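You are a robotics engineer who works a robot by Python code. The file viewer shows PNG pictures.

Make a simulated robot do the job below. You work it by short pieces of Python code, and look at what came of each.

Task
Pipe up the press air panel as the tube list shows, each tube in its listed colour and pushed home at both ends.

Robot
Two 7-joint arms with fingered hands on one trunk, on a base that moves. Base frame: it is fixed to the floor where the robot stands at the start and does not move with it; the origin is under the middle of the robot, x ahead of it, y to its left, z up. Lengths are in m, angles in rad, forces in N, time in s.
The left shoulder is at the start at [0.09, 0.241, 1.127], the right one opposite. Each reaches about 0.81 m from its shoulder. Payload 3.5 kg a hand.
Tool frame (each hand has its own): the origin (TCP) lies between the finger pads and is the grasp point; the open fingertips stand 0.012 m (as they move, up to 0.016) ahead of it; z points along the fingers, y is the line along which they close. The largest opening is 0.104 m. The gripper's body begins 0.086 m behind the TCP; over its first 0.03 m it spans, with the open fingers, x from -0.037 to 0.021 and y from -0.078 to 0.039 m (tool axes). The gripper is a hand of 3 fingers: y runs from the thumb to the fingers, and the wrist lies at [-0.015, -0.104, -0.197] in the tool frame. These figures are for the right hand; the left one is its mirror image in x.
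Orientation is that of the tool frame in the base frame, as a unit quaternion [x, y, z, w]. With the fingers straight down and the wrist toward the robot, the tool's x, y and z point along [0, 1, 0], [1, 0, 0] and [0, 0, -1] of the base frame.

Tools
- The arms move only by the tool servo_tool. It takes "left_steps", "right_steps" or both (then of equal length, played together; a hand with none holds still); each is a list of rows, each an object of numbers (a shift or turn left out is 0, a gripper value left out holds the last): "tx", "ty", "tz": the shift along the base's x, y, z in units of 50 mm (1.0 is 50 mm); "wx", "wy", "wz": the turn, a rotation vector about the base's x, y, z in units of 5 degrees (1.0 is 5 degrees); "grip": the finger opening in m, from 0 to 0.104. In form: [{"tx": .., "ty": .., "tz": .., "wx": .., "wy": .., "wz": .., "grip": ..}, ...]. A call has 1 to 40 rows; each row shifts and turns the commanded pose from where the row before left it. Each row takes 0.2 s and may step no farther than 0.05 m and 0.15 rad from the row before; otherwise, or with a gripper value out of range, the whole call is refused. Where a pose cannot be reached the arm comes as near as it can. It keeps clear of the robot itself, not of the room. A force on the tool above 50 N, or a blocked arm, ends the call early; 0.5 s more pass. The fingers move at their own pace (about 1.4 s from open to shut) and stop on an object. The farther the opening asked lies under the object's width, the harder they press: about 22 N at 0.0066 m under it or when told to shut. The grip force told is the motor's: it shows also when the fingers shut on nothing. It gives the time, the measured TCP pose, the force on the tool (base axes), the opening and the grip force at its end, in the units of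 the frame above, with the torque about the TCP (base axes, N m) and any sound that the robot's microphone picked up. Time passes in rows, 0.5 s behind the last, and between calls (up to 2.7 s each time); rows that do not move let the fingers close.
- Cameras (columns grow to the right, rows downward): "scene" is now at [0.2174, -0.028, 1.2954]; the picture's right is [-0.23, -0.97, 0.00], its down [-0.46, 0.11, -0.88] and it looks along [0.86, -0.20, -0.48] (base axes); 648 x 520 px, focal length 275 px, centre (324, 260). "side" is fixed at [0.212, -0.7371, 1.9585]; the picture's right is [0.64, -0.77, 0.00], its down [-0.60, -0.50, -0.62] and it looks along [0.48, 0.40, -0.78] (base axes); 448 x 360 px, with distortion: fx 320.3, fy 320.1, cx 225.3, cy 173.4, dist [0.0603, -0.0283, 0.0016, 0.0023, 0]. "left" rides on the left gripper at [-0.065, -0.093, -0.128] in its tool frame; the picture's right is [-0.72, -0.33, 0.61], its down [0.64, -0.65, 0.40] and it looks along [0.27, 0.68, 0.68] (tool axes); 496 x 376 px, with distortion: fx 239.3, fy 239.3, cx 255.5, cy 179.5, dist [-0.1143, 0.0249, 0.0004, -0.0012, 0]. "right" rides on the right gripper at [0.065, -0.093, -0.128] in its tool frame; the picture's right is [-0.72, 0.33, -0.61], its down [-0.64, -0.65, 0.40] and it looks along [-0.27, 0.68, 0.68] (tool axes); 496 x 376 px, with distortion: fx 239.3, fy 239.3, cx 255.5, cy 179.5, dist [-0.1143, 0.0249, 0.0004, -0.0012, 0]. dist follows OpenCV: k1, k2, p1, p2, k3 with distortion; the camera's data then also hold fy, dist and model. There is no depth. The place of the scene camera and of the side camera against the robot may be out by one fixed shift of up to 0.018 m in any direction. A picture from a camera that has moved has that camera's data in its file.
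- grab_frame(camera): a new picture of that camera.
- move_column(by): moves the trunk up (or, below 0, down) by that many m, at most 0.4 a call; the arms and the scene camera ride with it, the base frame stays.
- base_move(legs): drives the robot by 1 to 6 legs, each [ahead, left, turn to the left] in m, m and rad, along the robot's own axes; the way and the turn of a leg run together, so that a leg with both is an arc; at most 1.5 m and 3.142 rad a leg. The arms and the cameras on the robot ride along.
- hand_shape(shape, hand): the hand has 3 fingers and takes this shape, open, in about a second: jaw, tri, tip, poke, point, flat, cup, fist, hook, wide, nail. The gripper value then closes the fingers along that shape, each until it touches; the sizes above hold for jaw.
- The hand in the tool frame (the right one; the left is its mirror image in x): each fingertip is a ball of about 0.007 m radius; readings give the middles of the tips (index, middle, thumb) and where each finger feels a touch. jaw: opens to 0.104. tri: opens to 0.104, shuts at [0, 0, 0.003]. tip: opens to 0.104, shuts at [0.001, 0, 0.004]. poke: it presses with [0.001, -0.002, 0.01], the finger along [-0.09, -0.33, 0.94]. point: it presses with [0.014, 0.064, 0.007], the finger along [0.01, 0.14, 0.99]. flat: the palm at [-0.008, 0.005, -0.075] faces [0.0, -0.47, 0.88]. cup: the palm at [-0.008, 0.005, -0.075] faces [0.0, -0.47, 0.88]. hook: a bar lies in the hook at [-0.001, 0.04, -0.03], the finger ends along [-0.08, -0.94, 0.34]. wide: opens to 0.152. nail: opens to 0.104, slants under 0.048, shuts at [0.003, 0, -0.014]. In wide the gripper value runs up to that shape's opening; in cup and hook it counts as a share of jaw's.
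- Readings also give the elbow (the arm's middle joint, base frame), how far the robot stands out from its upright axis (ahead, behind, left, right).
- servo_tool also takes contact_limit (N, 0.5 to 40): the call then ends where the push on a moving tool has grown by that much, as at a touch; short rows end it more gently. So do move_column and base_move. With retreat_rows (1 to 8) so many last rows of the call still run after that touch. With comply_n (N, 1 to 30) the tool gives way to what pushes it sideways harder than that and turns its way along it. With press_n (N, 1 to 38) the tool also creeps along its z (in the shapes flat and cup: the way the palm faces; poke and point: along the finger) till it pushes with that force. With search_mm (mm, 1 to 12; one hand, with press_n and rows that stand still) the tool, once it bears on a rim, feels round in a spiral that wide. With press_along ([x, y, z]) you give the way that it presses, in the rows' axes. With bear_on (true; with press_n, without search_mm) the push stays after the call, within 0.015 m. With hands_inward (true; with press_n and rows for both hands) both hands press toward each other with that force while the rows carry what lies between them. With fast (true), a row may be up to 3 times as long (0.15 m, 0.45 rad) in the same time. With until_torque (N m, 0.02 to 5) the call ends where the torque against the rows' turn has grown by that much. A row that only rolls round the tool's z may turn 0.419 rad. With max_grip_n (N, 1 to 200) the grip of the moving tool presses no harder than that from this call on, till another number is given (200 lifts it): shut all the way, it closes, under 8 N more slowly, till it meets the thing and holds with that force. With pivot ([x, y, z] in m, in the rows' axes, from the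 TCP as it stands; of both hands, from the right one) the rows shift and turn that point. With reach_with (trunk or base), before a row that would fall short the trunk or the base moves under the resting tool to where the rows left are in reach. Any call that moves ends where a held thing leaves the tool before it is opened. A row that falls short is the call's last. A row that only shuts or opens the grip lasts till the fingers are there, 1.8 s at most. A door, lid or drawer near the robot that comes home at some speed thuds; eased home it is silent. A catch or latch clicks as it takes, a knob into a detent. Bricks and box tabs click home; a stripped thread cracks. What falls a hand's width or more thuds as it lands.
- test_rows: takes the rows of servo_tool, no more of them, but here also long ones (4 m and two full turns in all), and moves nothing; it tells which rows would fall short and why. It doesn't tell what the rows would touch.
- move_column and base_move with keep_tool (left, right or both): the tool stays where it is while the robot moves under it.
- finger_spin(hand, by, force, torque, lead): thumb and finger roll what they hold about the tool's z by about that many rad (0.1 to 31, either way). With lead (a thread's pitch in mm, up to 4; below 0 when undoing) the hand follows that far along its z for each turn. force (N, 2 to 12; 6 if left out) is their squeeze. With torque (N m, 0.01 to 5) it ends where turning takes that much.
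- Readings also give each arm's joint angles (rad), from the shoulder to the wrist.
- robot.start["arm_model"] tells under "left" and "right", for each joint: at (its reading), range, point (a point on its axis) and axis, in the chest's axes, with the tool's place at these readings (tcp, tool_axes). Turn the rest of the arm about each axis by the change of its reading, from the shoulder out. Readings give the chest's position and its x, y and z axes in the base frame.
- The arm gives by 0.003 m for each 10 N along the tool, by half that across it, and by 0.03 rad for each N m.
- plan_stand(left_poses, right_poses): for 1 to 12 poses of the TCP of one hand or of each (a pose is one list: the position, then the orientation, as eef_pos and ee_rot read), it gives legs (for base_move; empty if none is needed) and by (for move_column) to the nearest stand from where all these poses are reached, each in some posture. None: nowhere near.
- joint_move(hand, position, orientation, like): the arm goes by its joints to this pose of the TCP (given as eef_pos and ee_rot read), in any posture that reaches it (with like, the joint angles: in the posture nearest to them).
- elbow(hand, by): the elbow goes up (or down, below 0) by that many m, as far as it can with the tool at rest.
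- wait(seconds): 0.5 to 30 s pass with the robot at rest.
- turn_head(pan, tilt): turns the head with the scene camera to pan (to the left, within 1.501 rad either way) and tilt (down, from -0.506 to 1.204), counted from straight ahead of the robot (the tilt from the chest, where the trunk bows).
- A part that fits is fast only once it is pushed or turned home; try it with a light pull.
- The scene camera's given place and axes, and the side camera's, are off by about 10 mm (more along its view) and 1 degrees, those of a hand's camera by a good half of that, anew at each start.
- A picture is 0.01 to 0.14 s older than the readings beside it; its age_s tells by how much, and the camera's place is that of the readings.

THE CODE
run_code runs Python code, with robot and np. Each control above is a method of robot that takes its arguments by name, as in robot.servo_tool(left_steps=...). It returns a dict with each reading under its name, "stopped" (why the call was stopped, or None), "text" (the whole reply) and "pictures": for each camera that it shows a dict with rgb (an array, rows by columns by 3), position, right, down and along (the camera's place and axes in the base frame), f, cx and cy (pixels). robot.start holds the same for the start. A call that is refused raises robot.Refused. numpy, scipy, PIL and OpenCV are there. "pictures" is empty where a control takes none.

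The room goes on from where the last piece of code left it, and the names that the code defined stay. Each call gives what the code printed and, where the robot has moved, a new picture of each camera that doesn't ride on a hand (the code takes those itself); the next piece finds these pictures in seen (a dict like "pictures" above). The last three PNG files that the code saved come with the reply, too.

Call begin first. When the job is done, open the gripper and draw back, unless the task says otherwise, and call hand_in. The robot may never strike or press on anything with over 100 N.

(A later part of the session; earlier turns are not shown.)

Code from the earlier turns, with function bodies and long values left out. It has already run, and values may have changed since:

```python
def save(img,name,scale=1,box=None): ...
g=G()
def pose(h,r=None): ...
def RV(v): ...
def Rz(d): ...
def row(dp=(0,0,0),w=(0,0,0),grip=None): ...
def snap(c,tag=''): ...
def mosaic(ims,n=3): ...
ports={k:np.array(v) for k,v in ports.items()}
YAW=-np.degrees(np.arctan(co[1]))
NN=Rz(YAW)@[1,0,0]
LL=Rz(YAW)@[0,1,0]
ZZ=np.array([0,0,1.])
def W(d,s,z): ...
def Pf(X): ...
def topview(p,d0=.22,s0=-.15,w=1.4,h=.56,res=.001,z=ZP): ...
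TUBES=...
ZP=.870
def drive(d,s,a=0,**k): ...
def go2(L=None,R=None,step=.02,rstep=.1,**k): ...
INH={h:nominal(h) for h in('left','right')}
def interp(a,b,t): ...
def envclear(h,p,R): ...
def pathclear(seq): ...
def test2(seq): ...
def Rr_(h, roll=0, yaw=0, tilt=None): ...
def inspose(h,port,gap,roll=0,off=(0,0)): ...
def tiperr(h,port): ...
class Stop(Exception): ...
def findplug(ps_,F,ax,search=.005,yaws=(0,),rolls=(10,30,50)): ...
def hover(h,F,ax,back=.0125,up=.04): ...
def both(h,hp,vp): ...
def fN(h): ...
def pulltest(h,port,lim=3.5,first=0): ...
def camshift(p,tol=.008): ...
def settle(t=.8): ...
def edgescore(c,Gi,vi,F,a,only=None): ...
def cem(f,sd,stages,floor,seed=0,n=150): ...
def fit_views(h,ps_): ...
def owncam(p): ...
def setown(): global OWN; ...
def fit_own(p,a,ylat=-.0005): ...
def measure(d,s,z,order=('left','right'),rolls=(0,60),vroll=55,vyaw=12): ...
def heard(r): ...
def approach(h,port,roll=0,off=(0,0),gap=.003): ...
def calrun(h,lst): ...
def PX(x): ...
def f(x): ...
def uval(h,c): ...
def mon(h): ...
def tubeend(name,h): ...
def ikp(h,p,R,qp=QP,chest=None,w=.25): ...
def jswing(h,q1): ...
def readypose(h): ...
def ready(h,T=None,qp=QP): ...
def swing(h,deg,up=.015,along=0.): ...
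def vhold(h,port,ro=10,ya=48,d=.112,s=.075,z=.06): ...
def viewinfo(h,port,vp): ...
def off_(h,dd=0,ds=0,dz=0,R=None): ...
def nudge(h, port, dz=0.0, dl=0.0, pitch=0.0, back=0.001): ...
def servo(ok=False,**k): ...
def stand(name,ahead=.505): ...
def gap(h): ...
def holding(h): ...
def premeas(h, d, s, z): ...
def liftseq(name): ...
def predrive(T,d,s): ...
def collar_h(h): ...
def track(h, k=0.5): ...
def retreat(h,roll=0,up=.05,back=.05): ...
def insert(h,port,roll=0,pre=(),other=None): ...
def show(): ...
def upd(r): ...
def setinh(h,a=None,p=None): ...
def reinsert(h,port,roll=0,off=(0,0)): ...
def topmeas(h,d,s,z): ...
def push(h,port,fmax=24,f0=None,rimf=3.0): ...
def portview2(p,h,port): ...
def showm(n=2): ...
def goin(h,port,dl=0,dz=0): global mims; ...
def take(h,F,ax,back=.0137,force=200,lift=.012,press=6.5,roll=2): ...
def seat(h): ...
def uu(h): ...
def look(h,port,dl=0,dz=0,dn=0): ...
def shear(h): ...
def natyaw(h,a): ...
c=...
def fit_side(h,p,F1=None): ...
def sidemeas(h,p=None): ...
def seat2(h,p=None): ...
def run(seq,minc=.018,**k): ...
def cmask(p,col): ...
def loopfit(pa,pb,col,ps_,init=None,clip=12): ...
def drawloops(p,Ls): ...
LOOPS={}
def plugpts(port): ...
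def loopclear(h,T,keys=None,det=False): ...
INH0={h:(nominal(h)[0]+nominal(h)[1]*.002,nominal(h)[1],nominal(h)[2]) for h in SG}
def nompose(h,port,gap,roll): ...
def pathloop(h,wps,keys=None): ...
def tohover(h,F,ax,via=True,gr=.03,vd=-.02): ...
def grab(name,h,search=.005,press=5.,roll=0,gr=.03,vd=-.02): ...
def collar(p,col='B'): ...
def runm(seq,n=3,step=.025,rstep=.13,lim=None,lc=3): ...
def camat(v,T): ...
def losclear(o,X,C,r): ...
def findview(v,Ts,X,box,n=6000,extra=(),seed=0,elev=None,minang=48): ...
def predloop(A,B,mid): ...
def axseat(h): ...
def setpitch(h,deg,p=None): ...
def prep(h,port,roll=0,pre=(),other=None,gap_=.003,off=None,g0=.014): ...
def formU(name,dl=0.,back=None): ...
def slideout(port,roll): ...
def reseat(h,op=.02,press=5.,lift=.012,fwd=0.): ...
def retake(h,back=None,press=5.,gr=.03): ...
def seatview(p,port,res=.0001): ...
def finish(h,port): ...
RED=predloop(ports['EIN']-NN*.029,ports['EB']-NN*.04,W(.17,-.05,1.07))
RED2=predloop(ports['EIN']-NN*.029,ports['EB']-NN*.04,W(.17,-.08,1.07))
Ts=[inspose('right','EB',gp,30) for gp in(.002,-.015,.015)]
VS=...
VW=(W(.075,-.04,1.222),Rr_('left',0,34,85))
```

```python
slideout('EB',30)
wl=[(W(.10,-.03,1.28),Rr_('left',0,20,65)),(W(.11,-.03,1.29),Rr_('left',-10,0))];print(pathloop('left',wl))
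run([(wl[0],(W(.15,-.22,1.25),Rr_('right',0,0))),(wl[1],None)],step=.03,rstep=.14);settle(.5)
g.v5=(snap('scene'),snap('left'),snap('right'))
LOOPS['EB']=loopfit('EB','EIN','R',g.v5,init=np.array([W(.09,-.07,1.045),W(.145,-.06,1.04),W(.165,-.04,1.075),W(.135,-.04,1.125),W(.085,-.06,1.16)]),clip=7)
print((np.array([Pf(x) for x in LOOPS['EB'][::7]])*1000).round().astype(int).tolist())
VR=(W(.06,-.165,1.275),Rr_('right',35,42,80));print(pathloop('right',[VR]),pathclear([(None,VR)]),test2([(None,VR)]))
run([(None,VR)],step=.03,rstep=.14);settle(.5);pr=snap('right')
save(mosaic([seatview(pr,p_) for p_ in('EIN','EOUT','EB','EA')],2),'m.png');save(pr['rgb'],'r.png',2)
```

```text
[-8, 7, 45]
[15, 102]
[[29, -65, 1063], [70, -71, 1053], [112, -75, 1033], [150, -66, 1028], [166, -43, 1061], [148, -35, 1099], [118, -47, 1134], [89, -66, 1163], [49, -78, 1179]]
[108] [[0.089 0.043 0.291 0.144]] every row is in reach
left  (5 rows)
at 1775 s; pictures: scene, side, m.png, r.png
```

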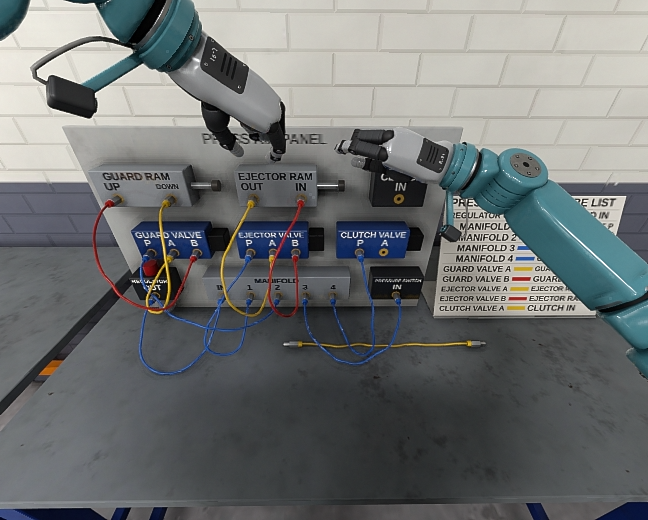

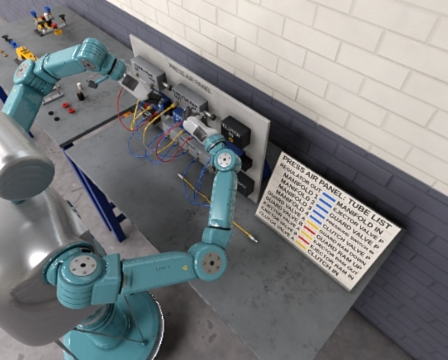

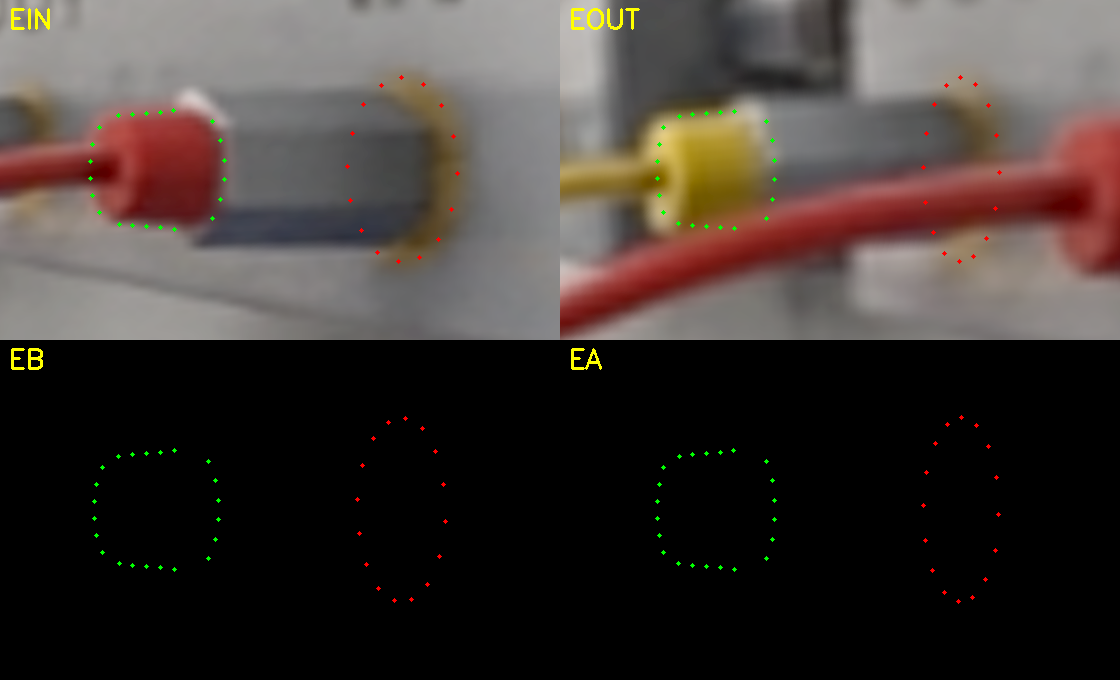

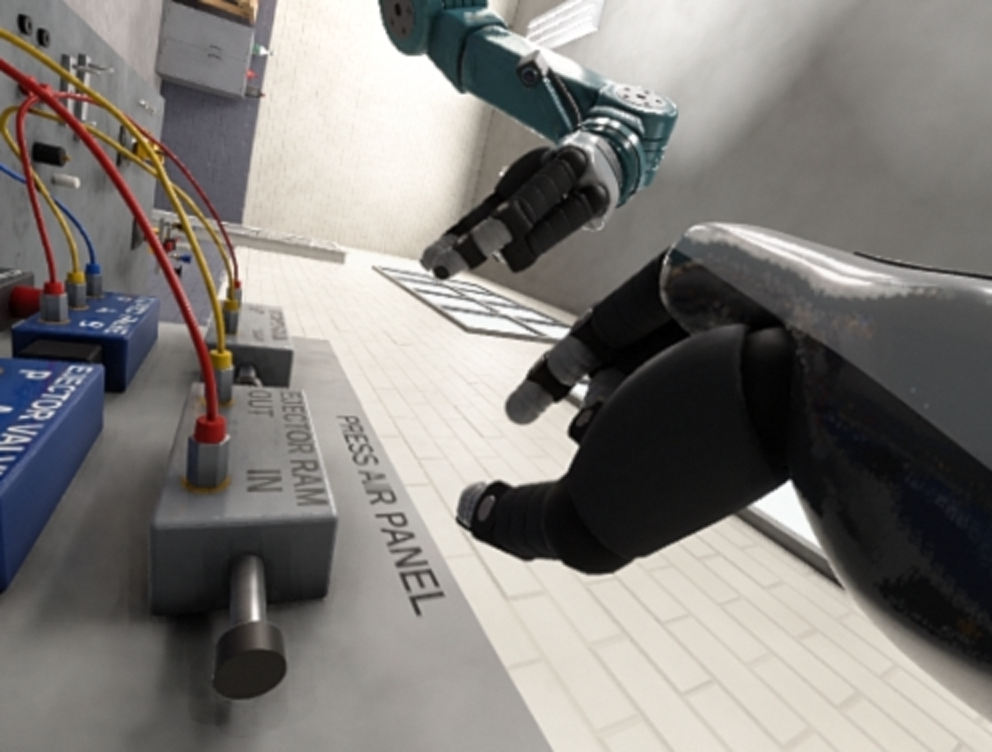

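```python
h='left';T=nompose('left','EIN',-.0115,-10);u=RV(NN*np.radians(10))@ZZ
T=(T[0]-LL*.001,T[1]);A_=(T[0]+u*.03-NN*.012,T[1])
print(pathclear([(A_,None),(T,None)]),test2([(A_,None),(T,None)]))
go2(A_,None,step=.02,grip=.03);r=go2(T,None,step=.006,contact_limit=3);settle(.5);print(r['stopped'],fN(h))
r=servo(left_steps=[row(grip=0.),row(),row()],max_grip_n=9);print(fN(h),r.get('left_touch'),gap(h),r['left_grip_force'])
INH['left']=INH0['left'];ok=False
for i in range(4):
    f=fN(h)
    r=servo(ok=True,left_steps=[row(-NN*.001+ZZ*np.clip(f[2]*.0003,-.001,.001)+LL*np.clip(f[1]*.0003,-.001,.001))]+[row()]*2);f=fN(h);print('pull',tiperr(h,'EIN')[0],f,round(gap(h),4))
    if f[0]<-2.5:ok=True;break
    if r['stopped'] or abs(f[2])>4.5 or gap(h)<.0215:break
servo(left_steps=[row(NN*.001),row(grip=.028),row()],max_grip_n=200);g.done['EIN']=ok;print(ok)
retreat('left',-10);settle(.5);pr=snap('right');save(seatview(pr,'EIN'),'m.png')
```

```text
[[0.006 0.019 0.291 0.1  ]
 [0.006 0.007 0.291 0.127]] every row is in reach
left  (4 rows)
None [-0.4  0.1 -0.3]
[-0.1 -0.7  0.1] [[-0.0015, 0.0055, 0.0041], None, [0.0006, -0.0101, 0.0032]] 0.024399999999999998 9.0
pull [-11.3  -1.5  -0.5] [-1.6 -1.1 -0.1] 0.0244
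pull [-11.2  -1.3  -1.1] [-2.5 -0.1 -0.4] 0.0257
pull [-10.1  -2.7  -0.9] [-5.  -0.5  0.1] 0.0258
True
at 1789 s; pictures: scene, side, m.png
```

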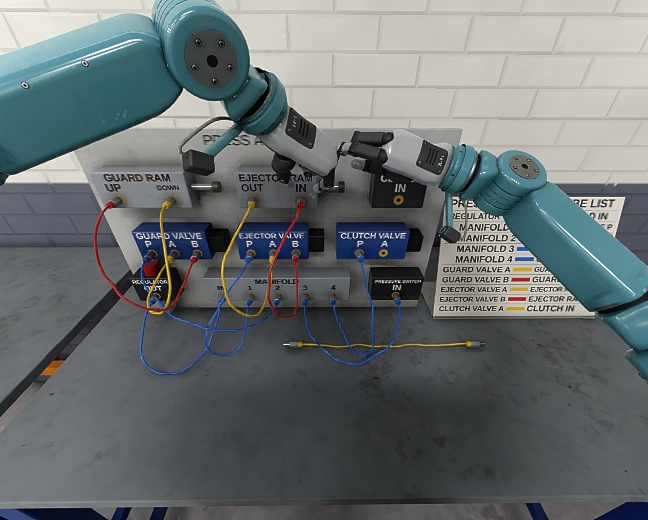

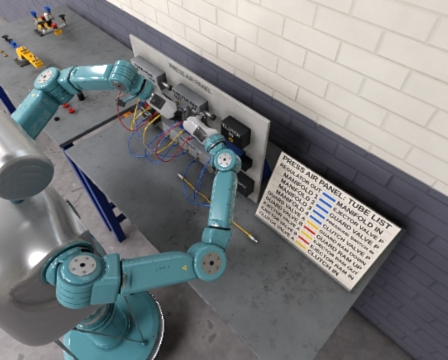

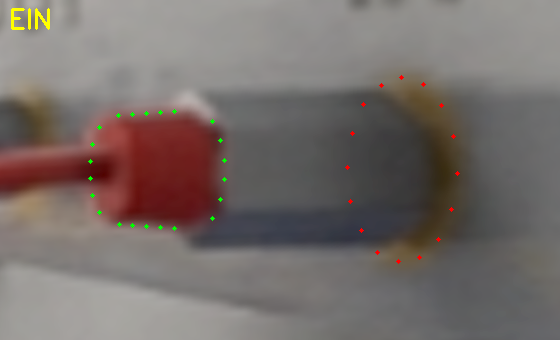

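```python
COL='Y';ims=[];fims=[]
run([(None,(W(.12,-.23,1.28),Rr_('right',20,25,65)))],step=.03,rstep=.14)
run([((W(.23,.03,1.24),Rr_('left',0,0)),(W(.23,-.29,1.24),Rr_('right',0,0)))],step=.035,rstep=.14)
drive(.72,-.47);ready('left');ready('right')
run([((W(.25,-.22,1.12),Rr_('left',0,-20)),None)],step=.03)
T=pose('left');print([min(loopclear('left',(T[0]+NN*x,T[1])).values()) for x in(0,.045,.09)])
drive(.63,-.47)
F,ax=tubeend('Y1','right');print(loopclear('right',hover('right',F,ax,up=0),['M3','M4']),envclear('right',*hover('right',F,ax,up=0)))
grab('Y1','right',vd=.02,press=5)
save(mosaic(fims,1),'f.png');save(mosaic(ims,4),'o.png')
```

```text
base [ 0.7208 -0.4678 -0.556 ]
left [ 1.41  1.32 -1.34  2.33  0.87 -0.8  -0.23] 0.0 [0.2154 0.1962 0.2283 1.2157]
[1.431, 1.323, -1.36, 2.328, 0.881, -0.798, -0.234]
right [ 1.41  1.29 -1.34  2.31  0.88 -0.81 -0.24] 0.0 [0.2159 0.1962 0.3332 1.2132]
[1.44, 1.297, -1.356, 2.32, 0.892, -0.801, -0.244]
[155, 123, 94]
base [ 0.6314 -0.4707 -0.3268]
{'M3': 66, 'M4': 78, 'plug': 80} (np.float64(0.04099999999999999), np.float64(-0.0014949747468305796))
Traceback (most recent call last):
  File "code207", line 9, in <module>
    grab('Y1','right',vd=.02,press=5)
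    ~~~~^^^^^^^^^^^^^^^^^^^^^^^^^^^^^
  File "code158", line 16, in grab
    tohover(h,F,ax,gr=gr,vd=vd);ph=snap(h);F,ax,im=findplug([ph,ps],F,ax,search);fims.append(im)
    ~~~~~~~^^^^^^^^^^^^^^^^^^^^
  File "code158", line 10, in tohover
    if not t.startswith('every'): raise Stop(t)
                                  ^^^^^^^^^^^^^
Stop: right hand would fall short: row 9 (row 9: joint 2 at its end (1 is at the shoulder); short by 0.028 m and 0.0 rad; the last pose is in reach with the trunk moved by -0.1 m; with reach_with the robot looks for a place from which the rows are in reach)
right fingertips at the last pose, as now bent (base frame): [[0.744, -0.457, 0.869], [0.721, -0.424, 0.912], [0.7, -0.451, 0.87]]
at 1800 s; pictures: scene, side
```

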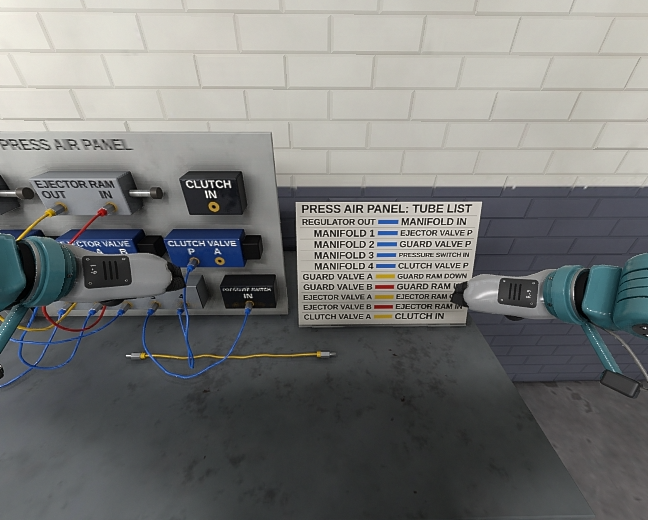

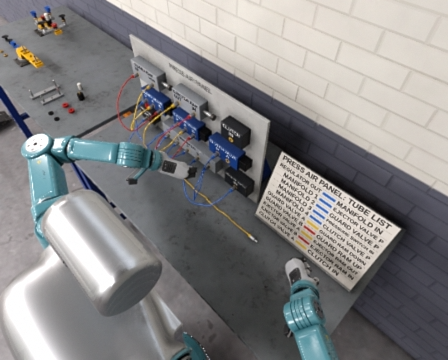

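```python
run([((W(.225,-.22,1.24),Rr_('left',0,-10)),(W(.16,-.68,1.07),Rr_('right',0,-20)))],step=.03)
T=pose('left');print([min(loopclear('left',(T[0]+LL*x,T[1])).values()) for x in(0,.1,.19)])
drive(.625,-.28)
grab('Y1','right',vd=.02,press=5)
save(mosaic(fims,1),'f.png');save(mosaic(ims,4),'o.png')
```

```text
[200, 149, 136]
base [ 0.6257 -0.2778 -0.4414]
plug [array([ 0.0848, -0.4802]), array([ 0.085 , -0.4812])] yaw -89.8 roll 36 e 9.4
plug [array([ 0.0843, -0.4813])] yaw -88.1 roll 39 e 13.0
touch at [ 0.3 -0.8 -1.8] True [[0.0031, 0.0247, 0.012], None, [0.0032, -0.0259, 0.0118]]
pressed [0.6 0.2 3.4] [[0.0022, 0.0232, 0.0121], None, [0.0034, -0.0255, 0.0122]] [[0.0003, 0.0221, 0.003], [-0.0088, -0.0041, -0.0479], [-0.0001, -0.0238, 0.0028]]
[-0.8  0.4  5.1] [[0.0016, 0.0117, 0.0102], None, [0.0001, -0.0076, 0.0036]] [[0.0005, 0.0132, 0.0046], [-0.0088, -0.0041, -0.0479], [0.0, -0.0136, 0.0037]]
   right t 1814.2 collar [248.45 212.87] u 247.6 gf 22.1 w 0.0066
   right t 1815.7 collar [248.38 213.3 ] u 247.7 gf 10.0 w 0.0092
[[0.0015, 0.007, 0.0041], None, [0.0012, -0.01, 0.0033]] [[0.0015, 0.011, 0.0038], [-0.0087, -0.0026, -0.0581], [0.0012, -0.0137, 0.0031]]
shear -2.6 (247.3, array([248.85, 211.64])) seat 0.6 (plug -2.9 tips -3.5) behind front 12.1
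at 1817 s; pictures: scene, side, f.png, o.png
```

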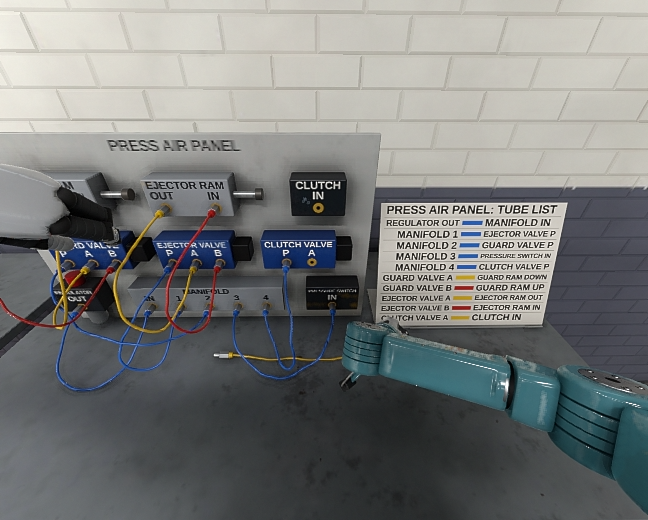

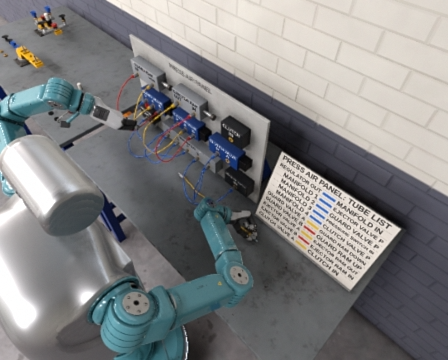

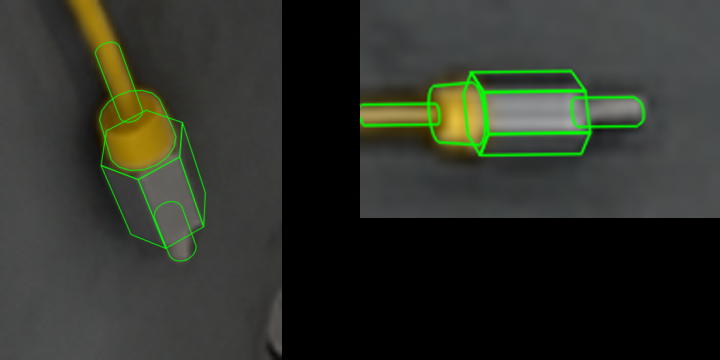

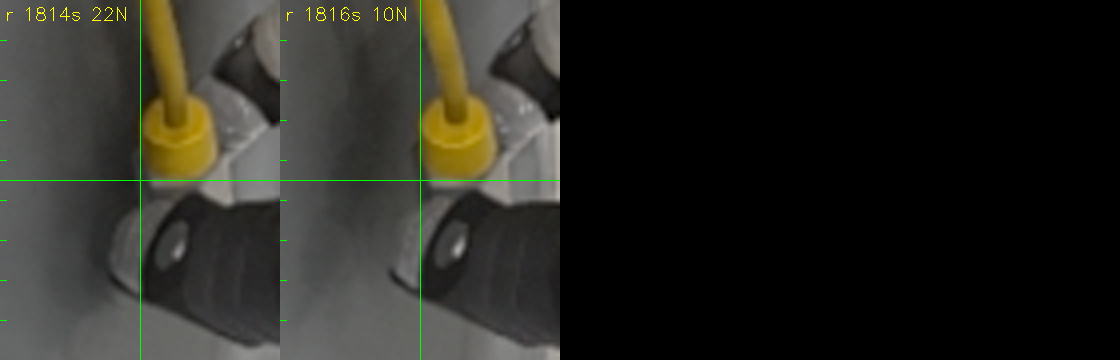

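```python
p,R=pose('right');print(Pf(p))
T1=(W(.11,-.60,.884),R);print(test2([(None,T1)]))
for k in range(1,4):
    r=go2(None,interp((p,R),T1,k/3),step=.008,contact_limit=2.5);print(r['stopped'],fN('right'),uu('right'),shear('right'))
    if r['stopped']:raise Stop('snag')
drive(.645,-.50,keep_tool='right');print(Pf(pose('right')[0]),uu('right'),Pf(pose('left')[0]))
```

```text
[ 0.0851 -0.4687  0.88  ]
every row is in reach
left  (3 rows)
None [-0.2  0.2 -0.4] (248.0, array([248.89, 212.82])) -1.0
None [ 0.2  0.7 -0.9] (248.3, array([248.87, 213.56])) 0.2
None [-0.2 -0.1 -0.3] (248.5, array([248.9 , 213.72])) 0.2
base [ 0.6425 -0.4949 -0.2695]
[ 0.109  -0.5994  0.8843] (248.3, array([248.86, 213.51])) [ 0.2393 -0.248   1.24  ]
at 1829 s; pictures: scene, side
```

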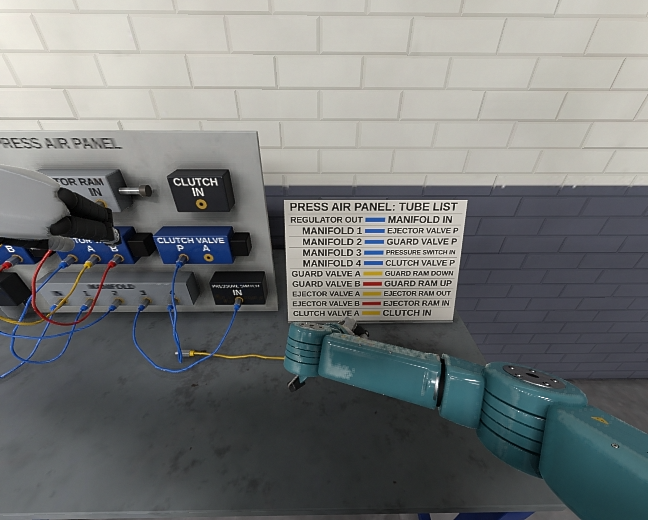

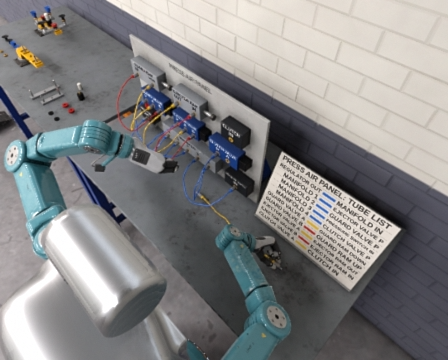

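```python
p,R=pose('right')
T1=(W(.15,-.765,.884),Rr_('right',0,-83));print(test2([(None,T1)]))
for k in range(1,4):
    r=go2(None,interp((p,R),T1,k/3),step=.008,contact_limit=2.5);print(r['stopped'],fN('right'),uu('right'),shear('right'))
    if r['stopped']:raise Stop('snag')
settle(.5);print(seat2('right'),gap('right'))
ps=snap('scene');save(topview(ps,.13,-.38,.3,.18,.0003),'t.png')
```

```text
every row is in reach
left  (3 rows)
None [-0.5 -0.9 -0.3] (248.6, array([249.57, 212.63])) 0.6
None [-0.5  0.2 -0.3] (248.8, array([249.79, 212.7 ])) 0.6
None [-0.1 -0.5  0.7] (247.6, array([249.52, 210.81])) -0.7
seat 0.1 (plug -2.6 tips -2.7) behind front 11.3 0.024
at 1840 s; pictures: scene, side, t.png
```

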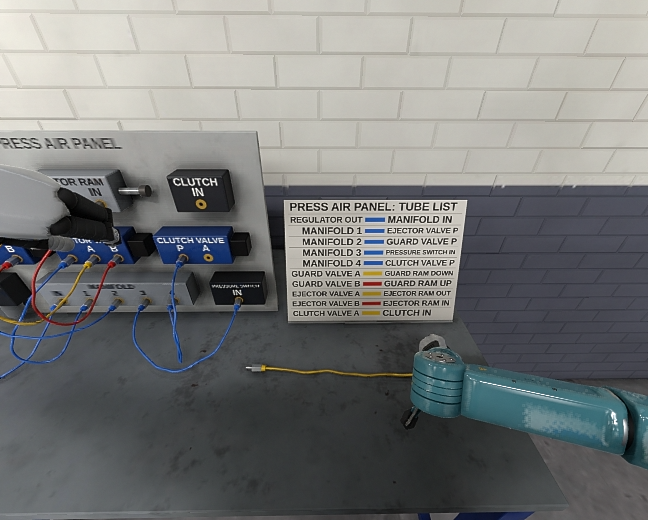

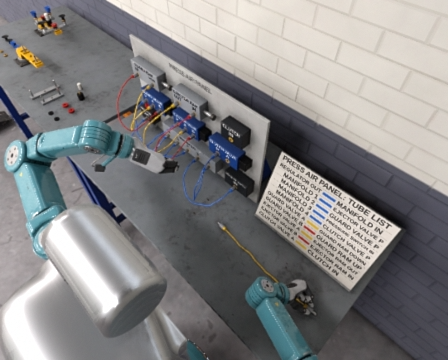

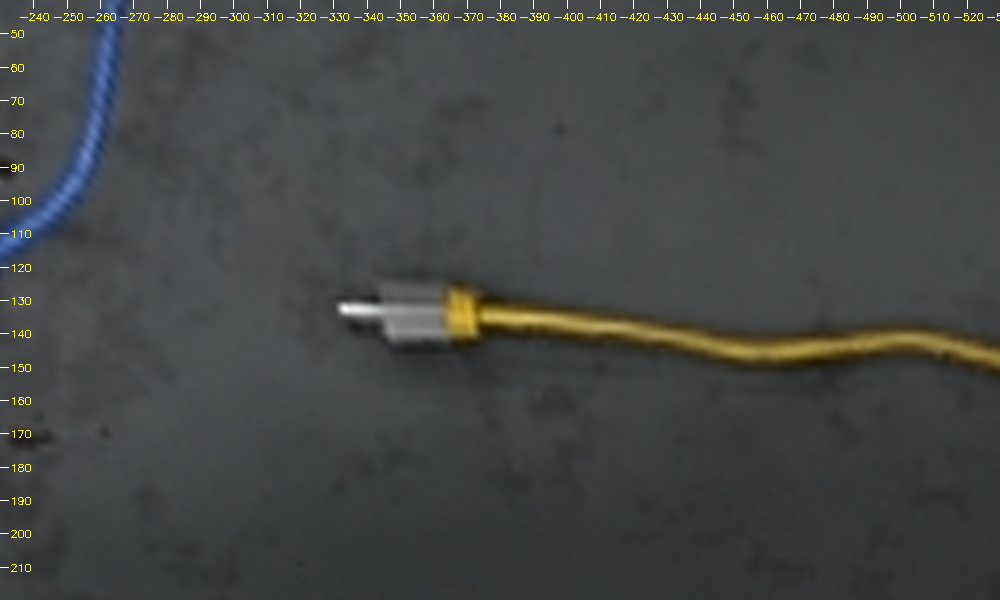

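```python
ims=[];fims=[]
retake('right',back=.0118)
save(mosaic(ims,4),'o.png')
```

```text
plug [array([ 0.1466, -0.7783])] yaw -86.6 roll 19 e 9.1
touch at [-0.1  0.2 -0.9] True [None, None, [0.0036, -0.0261, 0.0127]]
pressed [-0.4  0.2  3.2] [[0.0032, 0.0241, 0.0122], None, [0.0019, -0.0256, 0.0125]] [[0.0007, 0.0219, 0.0039], [-0.0082, -0.0039, -0.047], [-0.0016, -0.0228, 0.004]]
[-1.3 -0.7  6.7] [[0.0078, 0.0102, 0.0087], None, [0.0009, -0.0075, 0.0035]] [[0.0076, 0.0122, 0.0048], [-0.0091, -0.004, -0.0491], [-0.0019, -0.0107, 0.0034]]
   right t 1852.2 collar [247.3  214.36] u 247.2 gf 21.9 w 0.0074
   right t 1853.7 collar [250.55 217.41] u 252.0 gf 9.4 w 0.0068
[[-0.0002, 0.0084, 0.0041], None, [-0.0024, -0.0084, 0.0027]] [[0.0012, 0.012, 0.005], [-0.0073, -0.0027, -0.0588], [-0.0037, -0.0138, 0.0037]]
shear 7.7 (253.9, array([251.06, 220.13])) seat -0.1 (plug -1.3 tips -1.2) behind front 16.2 0.0241
at 1854 s; pictures: scene, side, f.png, o.png
```

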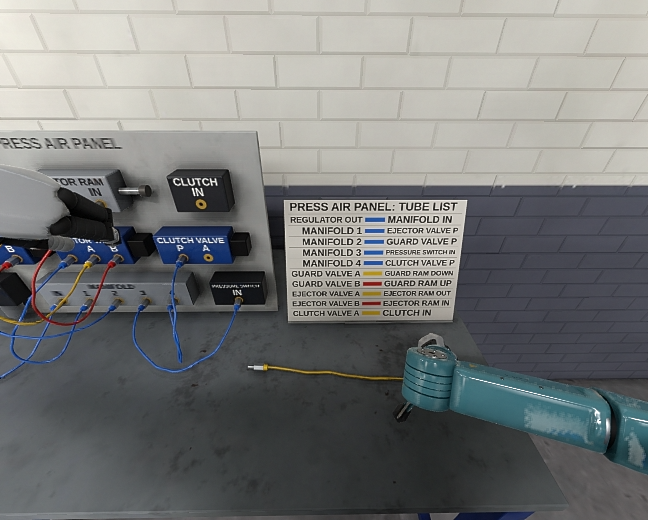

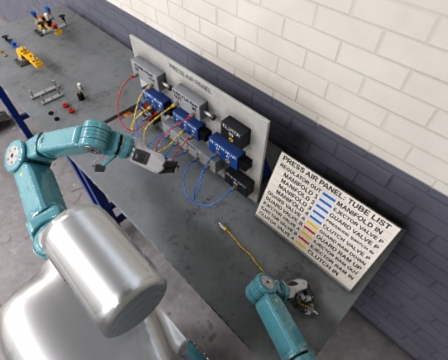

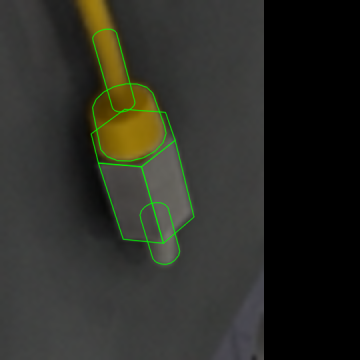

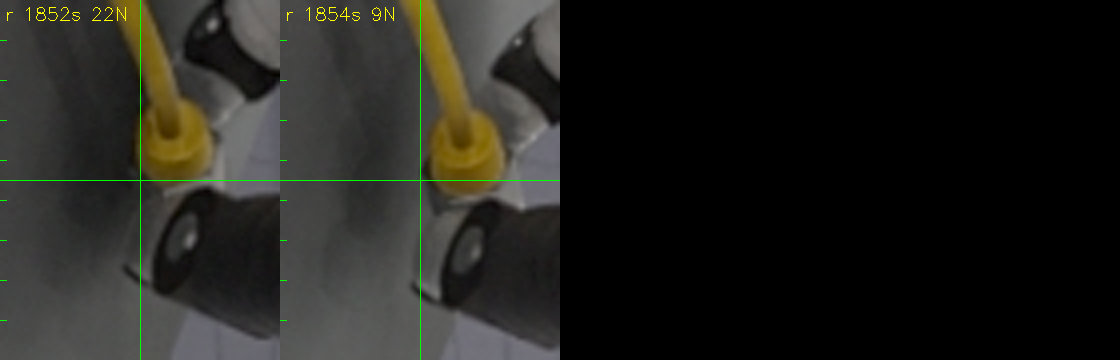

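```python
ims=[]
retake('right',back=.0113,press=4.5)
save(mosaic(ims,4),'o.png')
```

```text
plug [array([ 0.1493, -0.7811])] yaw -83.0 roll 36 e 9.3
touch at [-0.6  1.9 -1.5] True None
pressed [0.4 0.2 3.1] [[0.0019, 0.0235, 0.0121], None, [0.0022, -0.0273, 0.0114]] [[0.0003, 0.0227, 0.0036], [-0.0088, -0.0039, -0.0475], [-0.0012, -0.0235, 0.0031]]
[-0.8  0.5  5.6] [[0.0023, 0.015, 0.0117], None, [0.0001, -0.0074, 0.0038]] [[-0.0002, 0.0144, 0.0049], [-0.0088, -0.0039, -0.0475], [0.0008, -0.0136, 0.0046]]
   right t 1866.1 collar [249.79 215.72] u 250.4 gf 14.4 w 0.0058
   right t 1867.5 collar [249.57 217.05] u 250.8 gf 10.3 w 0.0087
[[-0.0003, 0.008, 0.0042], None, [-0.0003, -0.0083, 0.0032]] [[-0.0002, 0.0113, 0.0037], [-0.0085, -0.004, -0.0567], [0.0001, -0.0129, 0.0036]]
shear -0.3 (250.8, array([249.51, 217.07])) seat -0.3 (plug -2.8 tips -2.5) behind front 16.5 0.0242
at 1868 s; pictures: scene, side, f.png, o.png
```

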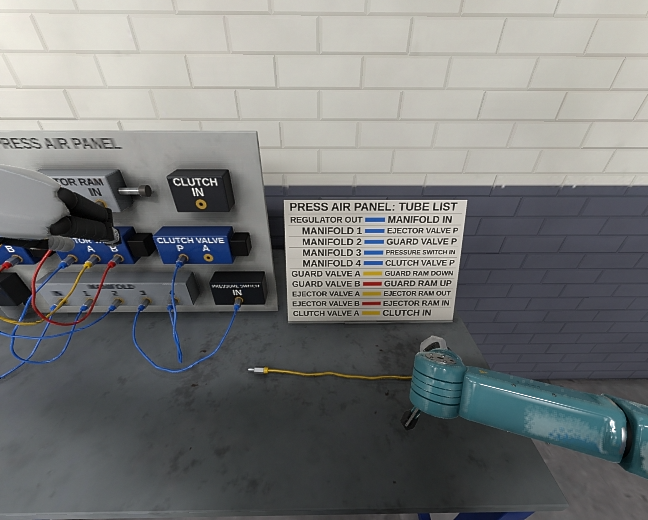

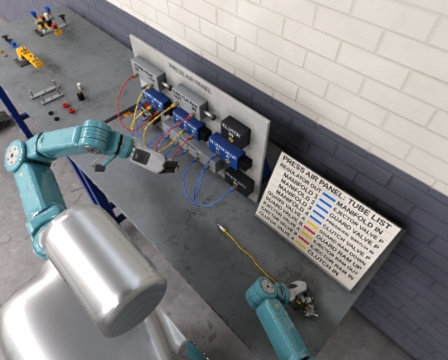

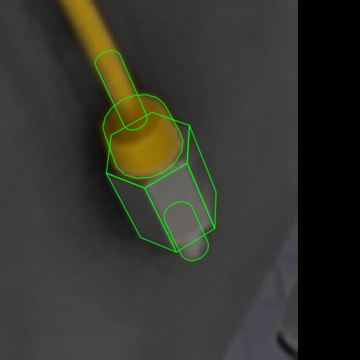

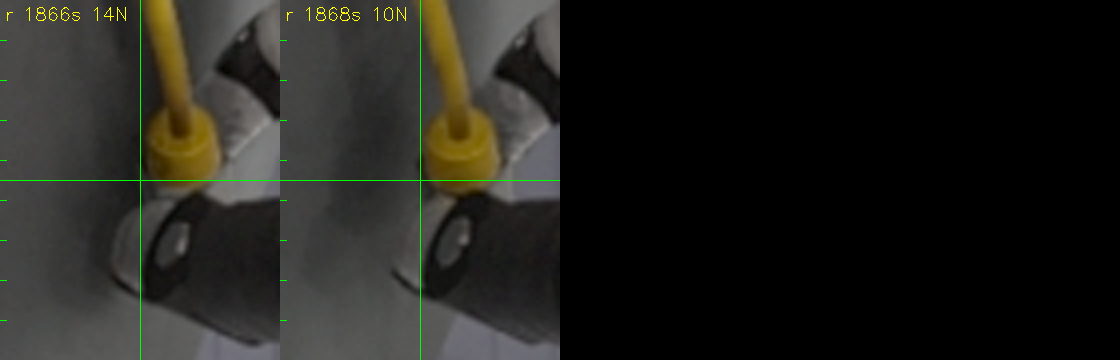

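```python
ims=[];fims=[];u0=uu('right')[0]
swing('right',10,up=.01);swing('right',24,up=.005);settle(.5);print(uu('right'),shear('right'),seat2('right'))
if uu('right')[0]<u0-1.6: raise Stop('right creeps')
run([((W(.20,-.29,1.09),Rr_('left',0,-20)),None)],step=.03);settle(.5)
ps=snap('scene');ax=Rz(YAW+87)@np.array([1.,0,0]);F,ax,im=findplug([ps],W(.138,-.348,ZP),ax,.0075,yaws=(-5,0,5));c=Pf(F-ax*.0103);c2=Pf(F-ax*.42)
TUBES['Y1']=((c[0],c[1]),(c2[0],c2[1]));print(TUBES['Y1'])
grab('Y1','left',.005,vd=.03,press=4.5);print(uu('right'),seat2('right'))
save(mosaic(fims,1),'f.png');save(mosaic(ims,4),'o.png')
```

```text
(250.6, array([249.66, 216.42])) -0.3 seat 0.3 (plug -2.2 tips -2.5) behind front 14.6
REACH: left hand out of reach, approached as far as the arm can: row 4 (row 4: joint 4 at its end (1 is at the shoulder); short by 0.018 m and 0.017 rad)
Traceback (most recent call last):
  File "code213", line 4, in <module>
    run([((W(.20,-.29,1.09),Rr_('left',0,-20)),None)],step=.03);settle(.5)
    ~~~^^^^^^^^^^^^^^^^^^^^^^^^^^^^^^^^^^^^^^^^^^^^^^^^^^^^^^^^
  File "code146", line 4, in run
    for s_ in seq:go2(*s_,**k)
                  ~~~^^^^^^^^^
  File "code27", line 7, in go2
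    r=servo(**{a:b[i:i+40] for a,b in rows.items()},**k)
  File "code79", line 8, in servo
    if not ok: raise Stop('reach')
               ^^^^^^^^^^^^^^^^^^^
Stop: reach
at 1872 s; pictures: scene, side
```

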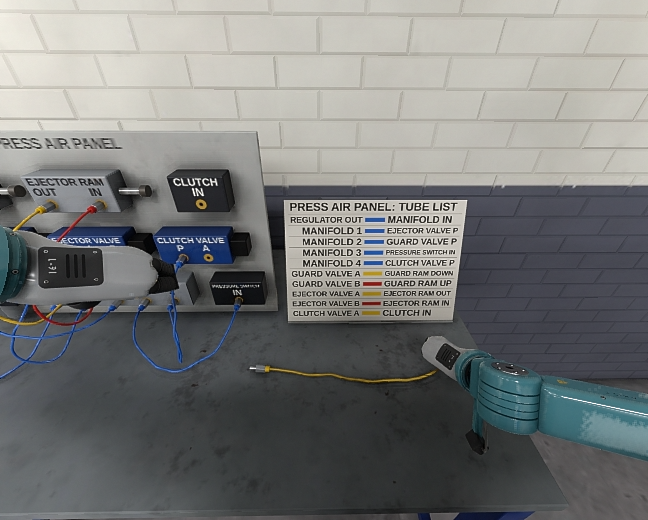

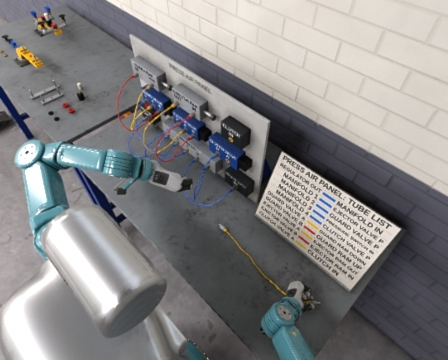

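```python
T=(W(.16,-.30,1.09),Rr_('left',0,-25));print(Pf(pose('left')[0]),test2([(T,None)]),pathloop('left',[T]))
run([(T,None)],step=.03);settle(.5);print(g.st['left_joint angles'])
ps=snap('scene');ax=Rz(YAW+87)@np.array([1.,0,0]);F,ax,im=findplug([ps],W(.138,-.350,ZP),ax,.0075,yaws=(-5,0,5));c=Pf(F-ax*.0103);c2=Pf(F-ax*.42)
TUBES['Y1']=((c[0],c[1]),(c2[0],c2[1]));print(TUBES['Y1'])
grab('Y1','left',.005,vd=.02,press=4.5);print(uu('right'),seat2('right'))
save(mosaic(fims,1),'f.png');save(mosaic(ims,4),'o.png')
```

```text
[ 0.2154 -0.2716  1.1566] every row is in reach
left  (2 rows) [106]
[1.47, 1.11, -1.297, 2.4, 0.777, -1.115, 0.014]
plug [array([ 0.1295, -0.3531])] yaw 87.3 roll 17 e 18.0
((np.float64(0.12998498670230402), np.float64(-0.36334485452302295)), (np.float64(0.1492740508053954), np.float64(-0.7725905289119245)))
plug [array([ 0.1297, -0.3526]), array([ 0.1294, -0.3531])] yaw 86.3 roll 17 e 14.0
plug [array([ 0.1295, -0.3532])] yaw 86.9 roll 18 e 18.4
touch at [-0.1 -1.4 -1.5] True [[-0.0031, 0.0126, 0.0068], None, [-0.0007, -0.0069, 0.0013]]
pressed [0.7 0.  3.2] [[-0.004, 0.0219, 0.0122], None, [-0.0019, -0.024, 0.0121]] [[-0.0005, 0.0201, 0.0033], [0.0086, -0.0036, -0.0493], [0.0014, -0.0207, 0.0027]]
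[-2.2  3.1 11.4] [[-0.0092, 0.0088, 0.0072], None, [0.0008, -0.0059, 0.001]] [[-0.0093, 0.0109, 0.0026], [0.0083, -0.0039, -0.0564], [0.0036, -0.01, 0.0007]]
   left t 1882.6 collar [269.1  220.08] u 268.6 gf 21.9 w 0.0194
   left t 1884.3 collar [268.98 214.78] u 271.1 gf 9.5 w 0.0194
[[-0.0017, 0.0092, 0.0032], None, [-0.0026, -0.0066, 0.0023]] [[-0.0011, 0.0134, 0.0024], [0.0085, -0.002, -0.059], [-0.0027, -0.0125, 0.0018]]
shear 5.0 (268.1, array([268.13, 219.09])) seat -0.8 (plug -1.3 tips -0.6) behind front 18.1
(249.0, array([249.43, 213.71])) seat 2.2 (plug -2.5 tips -4.7) behind front 14.1
at 1885 s; pictures: scene, side, f.png, o.png
```

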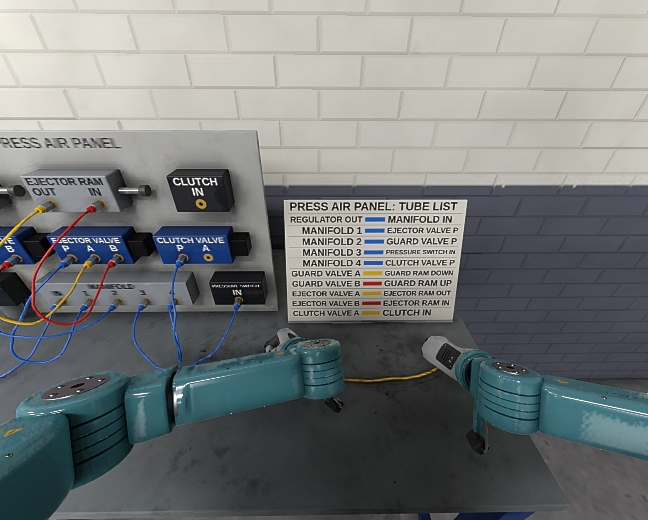

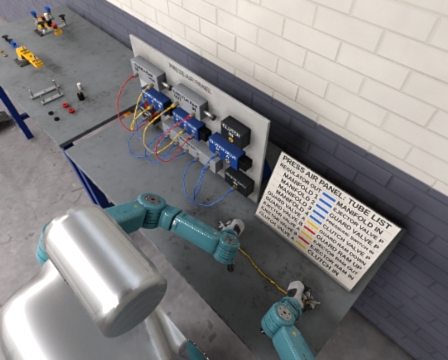

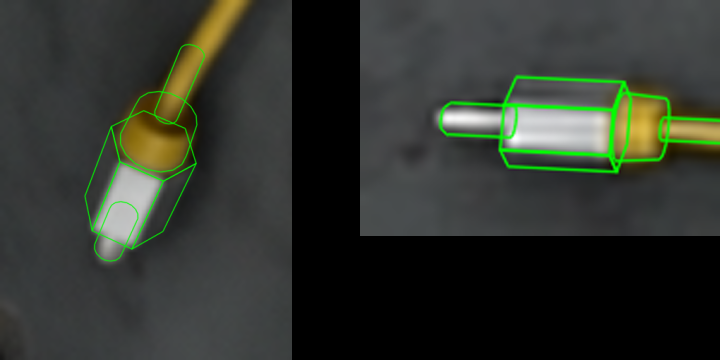

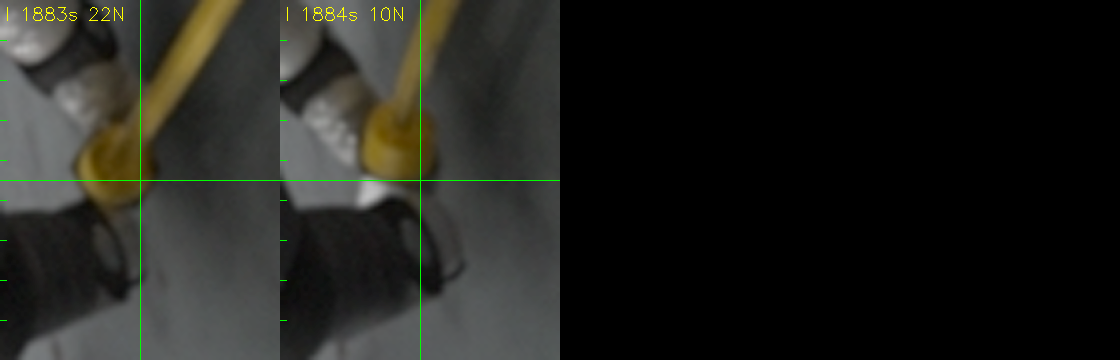

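```python
ims=[]
servo(right_steps=[row(LL*.005)]*2);print(uu('right'),shear('right'),g.st['right_fingertips'])
retake('left',back=.0108,press=4.5);print(uu('right'),seat2('right'),shear('right'))
save(mosaic(ims,4),'o.png')
```

```text
(249.1, array([249.47, 213.86])) 1.4 [[0.0025, 0.013, 0.0059], [-0.0084, -0.0016, -0.0578], [0.0011, -0.0131, 0.0038]]
plug [array([ 0.132 , -0.3498])] yaw 71.1 roll 16 e 14.6
touch at [-0.8 -0.1 -1.4] True [[-0.0028, 0.0241, 0.0122], None, [-0.003, -0.0264, 0.0124]]
pressed [0.3 0.1 3.6] [[-0.0035, 0.0243, 0.0125], None, [-0.0027, -0.0278, 0.0119]] [[-0.0001, 0.0223, 0.0035], [0.0091, -0.0026, -0.0469], [0.0018, -0.0228, 0.0036]]
[-0.5 -0.2  4.3] [[-0.001, 0.0102, 0.0071], None, [-0.0009, -0.007, 0.0028]] [[-0.0003, 0.0129, 0.0048], [0.0084, -0.0031, -0.0479], [0.0005, -0.0132, 0.0031]]
   left t 1898.6 collar [269.46 215.07] u 271.4 gf 21.9 w 0.0081
   left t 1899.8 collar [269.91 216.38] u 271.2 gf 10.4 w 0.0069
[[-0.0006, 0.0078, 0.0052], None, [-0.0003, -0.0084, 0.0043]] [[0.0001, 0.0121, 0.0045], [0.0089, -0.0034, -0.058], [0.0005, -0.0132, 0.0031]]
shear 0.4 (271.1, array([269.83, 216.39])) seat 0.1 (plug -2.4 tips -2.5) behind front 14.1 0.0253
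(249.8, array([249.55, 215.02])) seat 0.4 (plug -2.3 tips -2.8) behind front 14.2 -1.8
at 1900 s; pictures: scene, side, f.png, o.png
```

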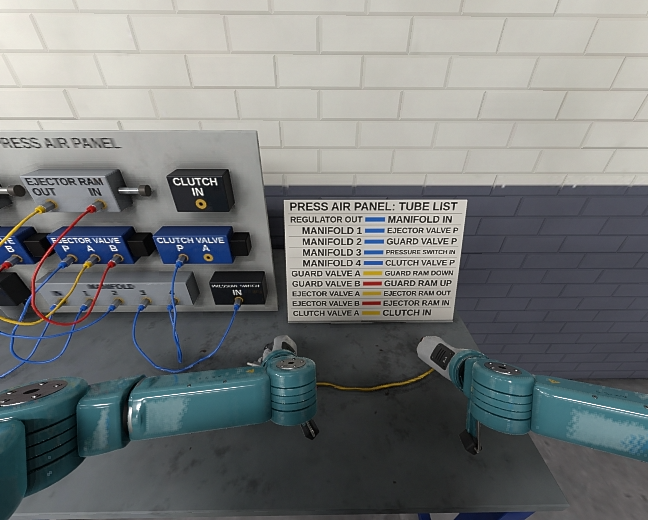

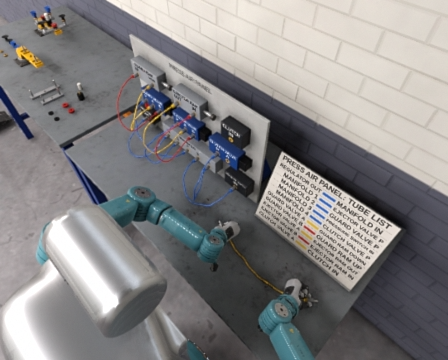

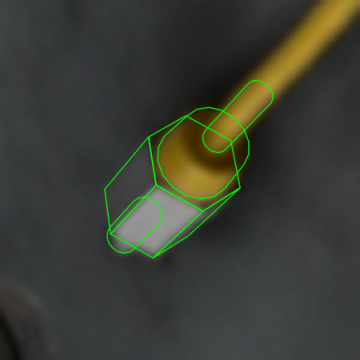

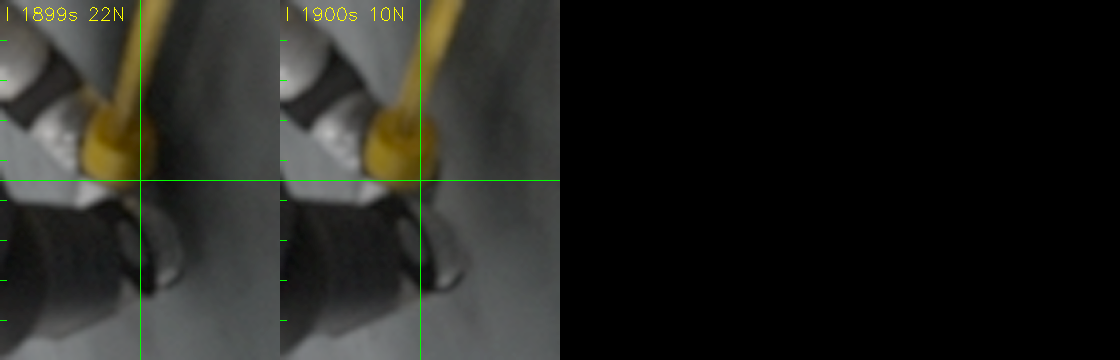

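```python
ULIM={'right':uu('right')[0]-2.8,'left':uu('left')[0]+3}
ims=[];mims=[]
formU('Y1',-.015,(.76,-.50))
sidemeas('left');axseat('left');showm();print(seat2('right'))
```

```text
l 271.1/0.6 r 250.5/-1.6 | l 270.9/0.6 r 250.4/-1.6 | l 271.0/0.6 r 250.5/-1.6 | l 271.0/0.6 r 250.4/0.7 | 
base [ 0.7599 -0.5012 -0.3841]
l 271.3/0.6 r 250.9/2.1 | l 271.4/0.6 r 251.2/2.1 | l 271.4/0.6 r 251.0/0.7 | 
l 271.6/0.6 r 251.1/0.7 | l 272.8/0.6 r 250.8/0.7 | l 271.8/0.2 r 249.7/-0.4 | 
   left t 1912.6 collar [270.19 215.93] u 271.7 gf 9.9 w 0.0054
ylat -0.2 left tip vs nominal (fwd,left,up) mm [ 1.4  0.7 -0. ] yaw 3.4 pitch up -0.0
[(array([-0.3, -1.3, -0. ]), 146), (array([-0.3, -1.3,  0. ]), 146), (array([ 0.1, -1.4,  0. ]), 146)]
left tip vs nominal (fwd,left,up) mm [ 1.1 -0.  -1.3] yaw 0.0 pitch up 0.0
ylat -0.2 left tip vs nominal (fwd,left,up) mm [ 1.4  0.7 -0. ] yaw 3.4 pitch up 0.0
axis above tips 0.9 behind 12.8
seat 1.0 (plug -2.2 tips -3.2) behind front 14.9
at 1913 s; pictures: scene, side, m.png
```

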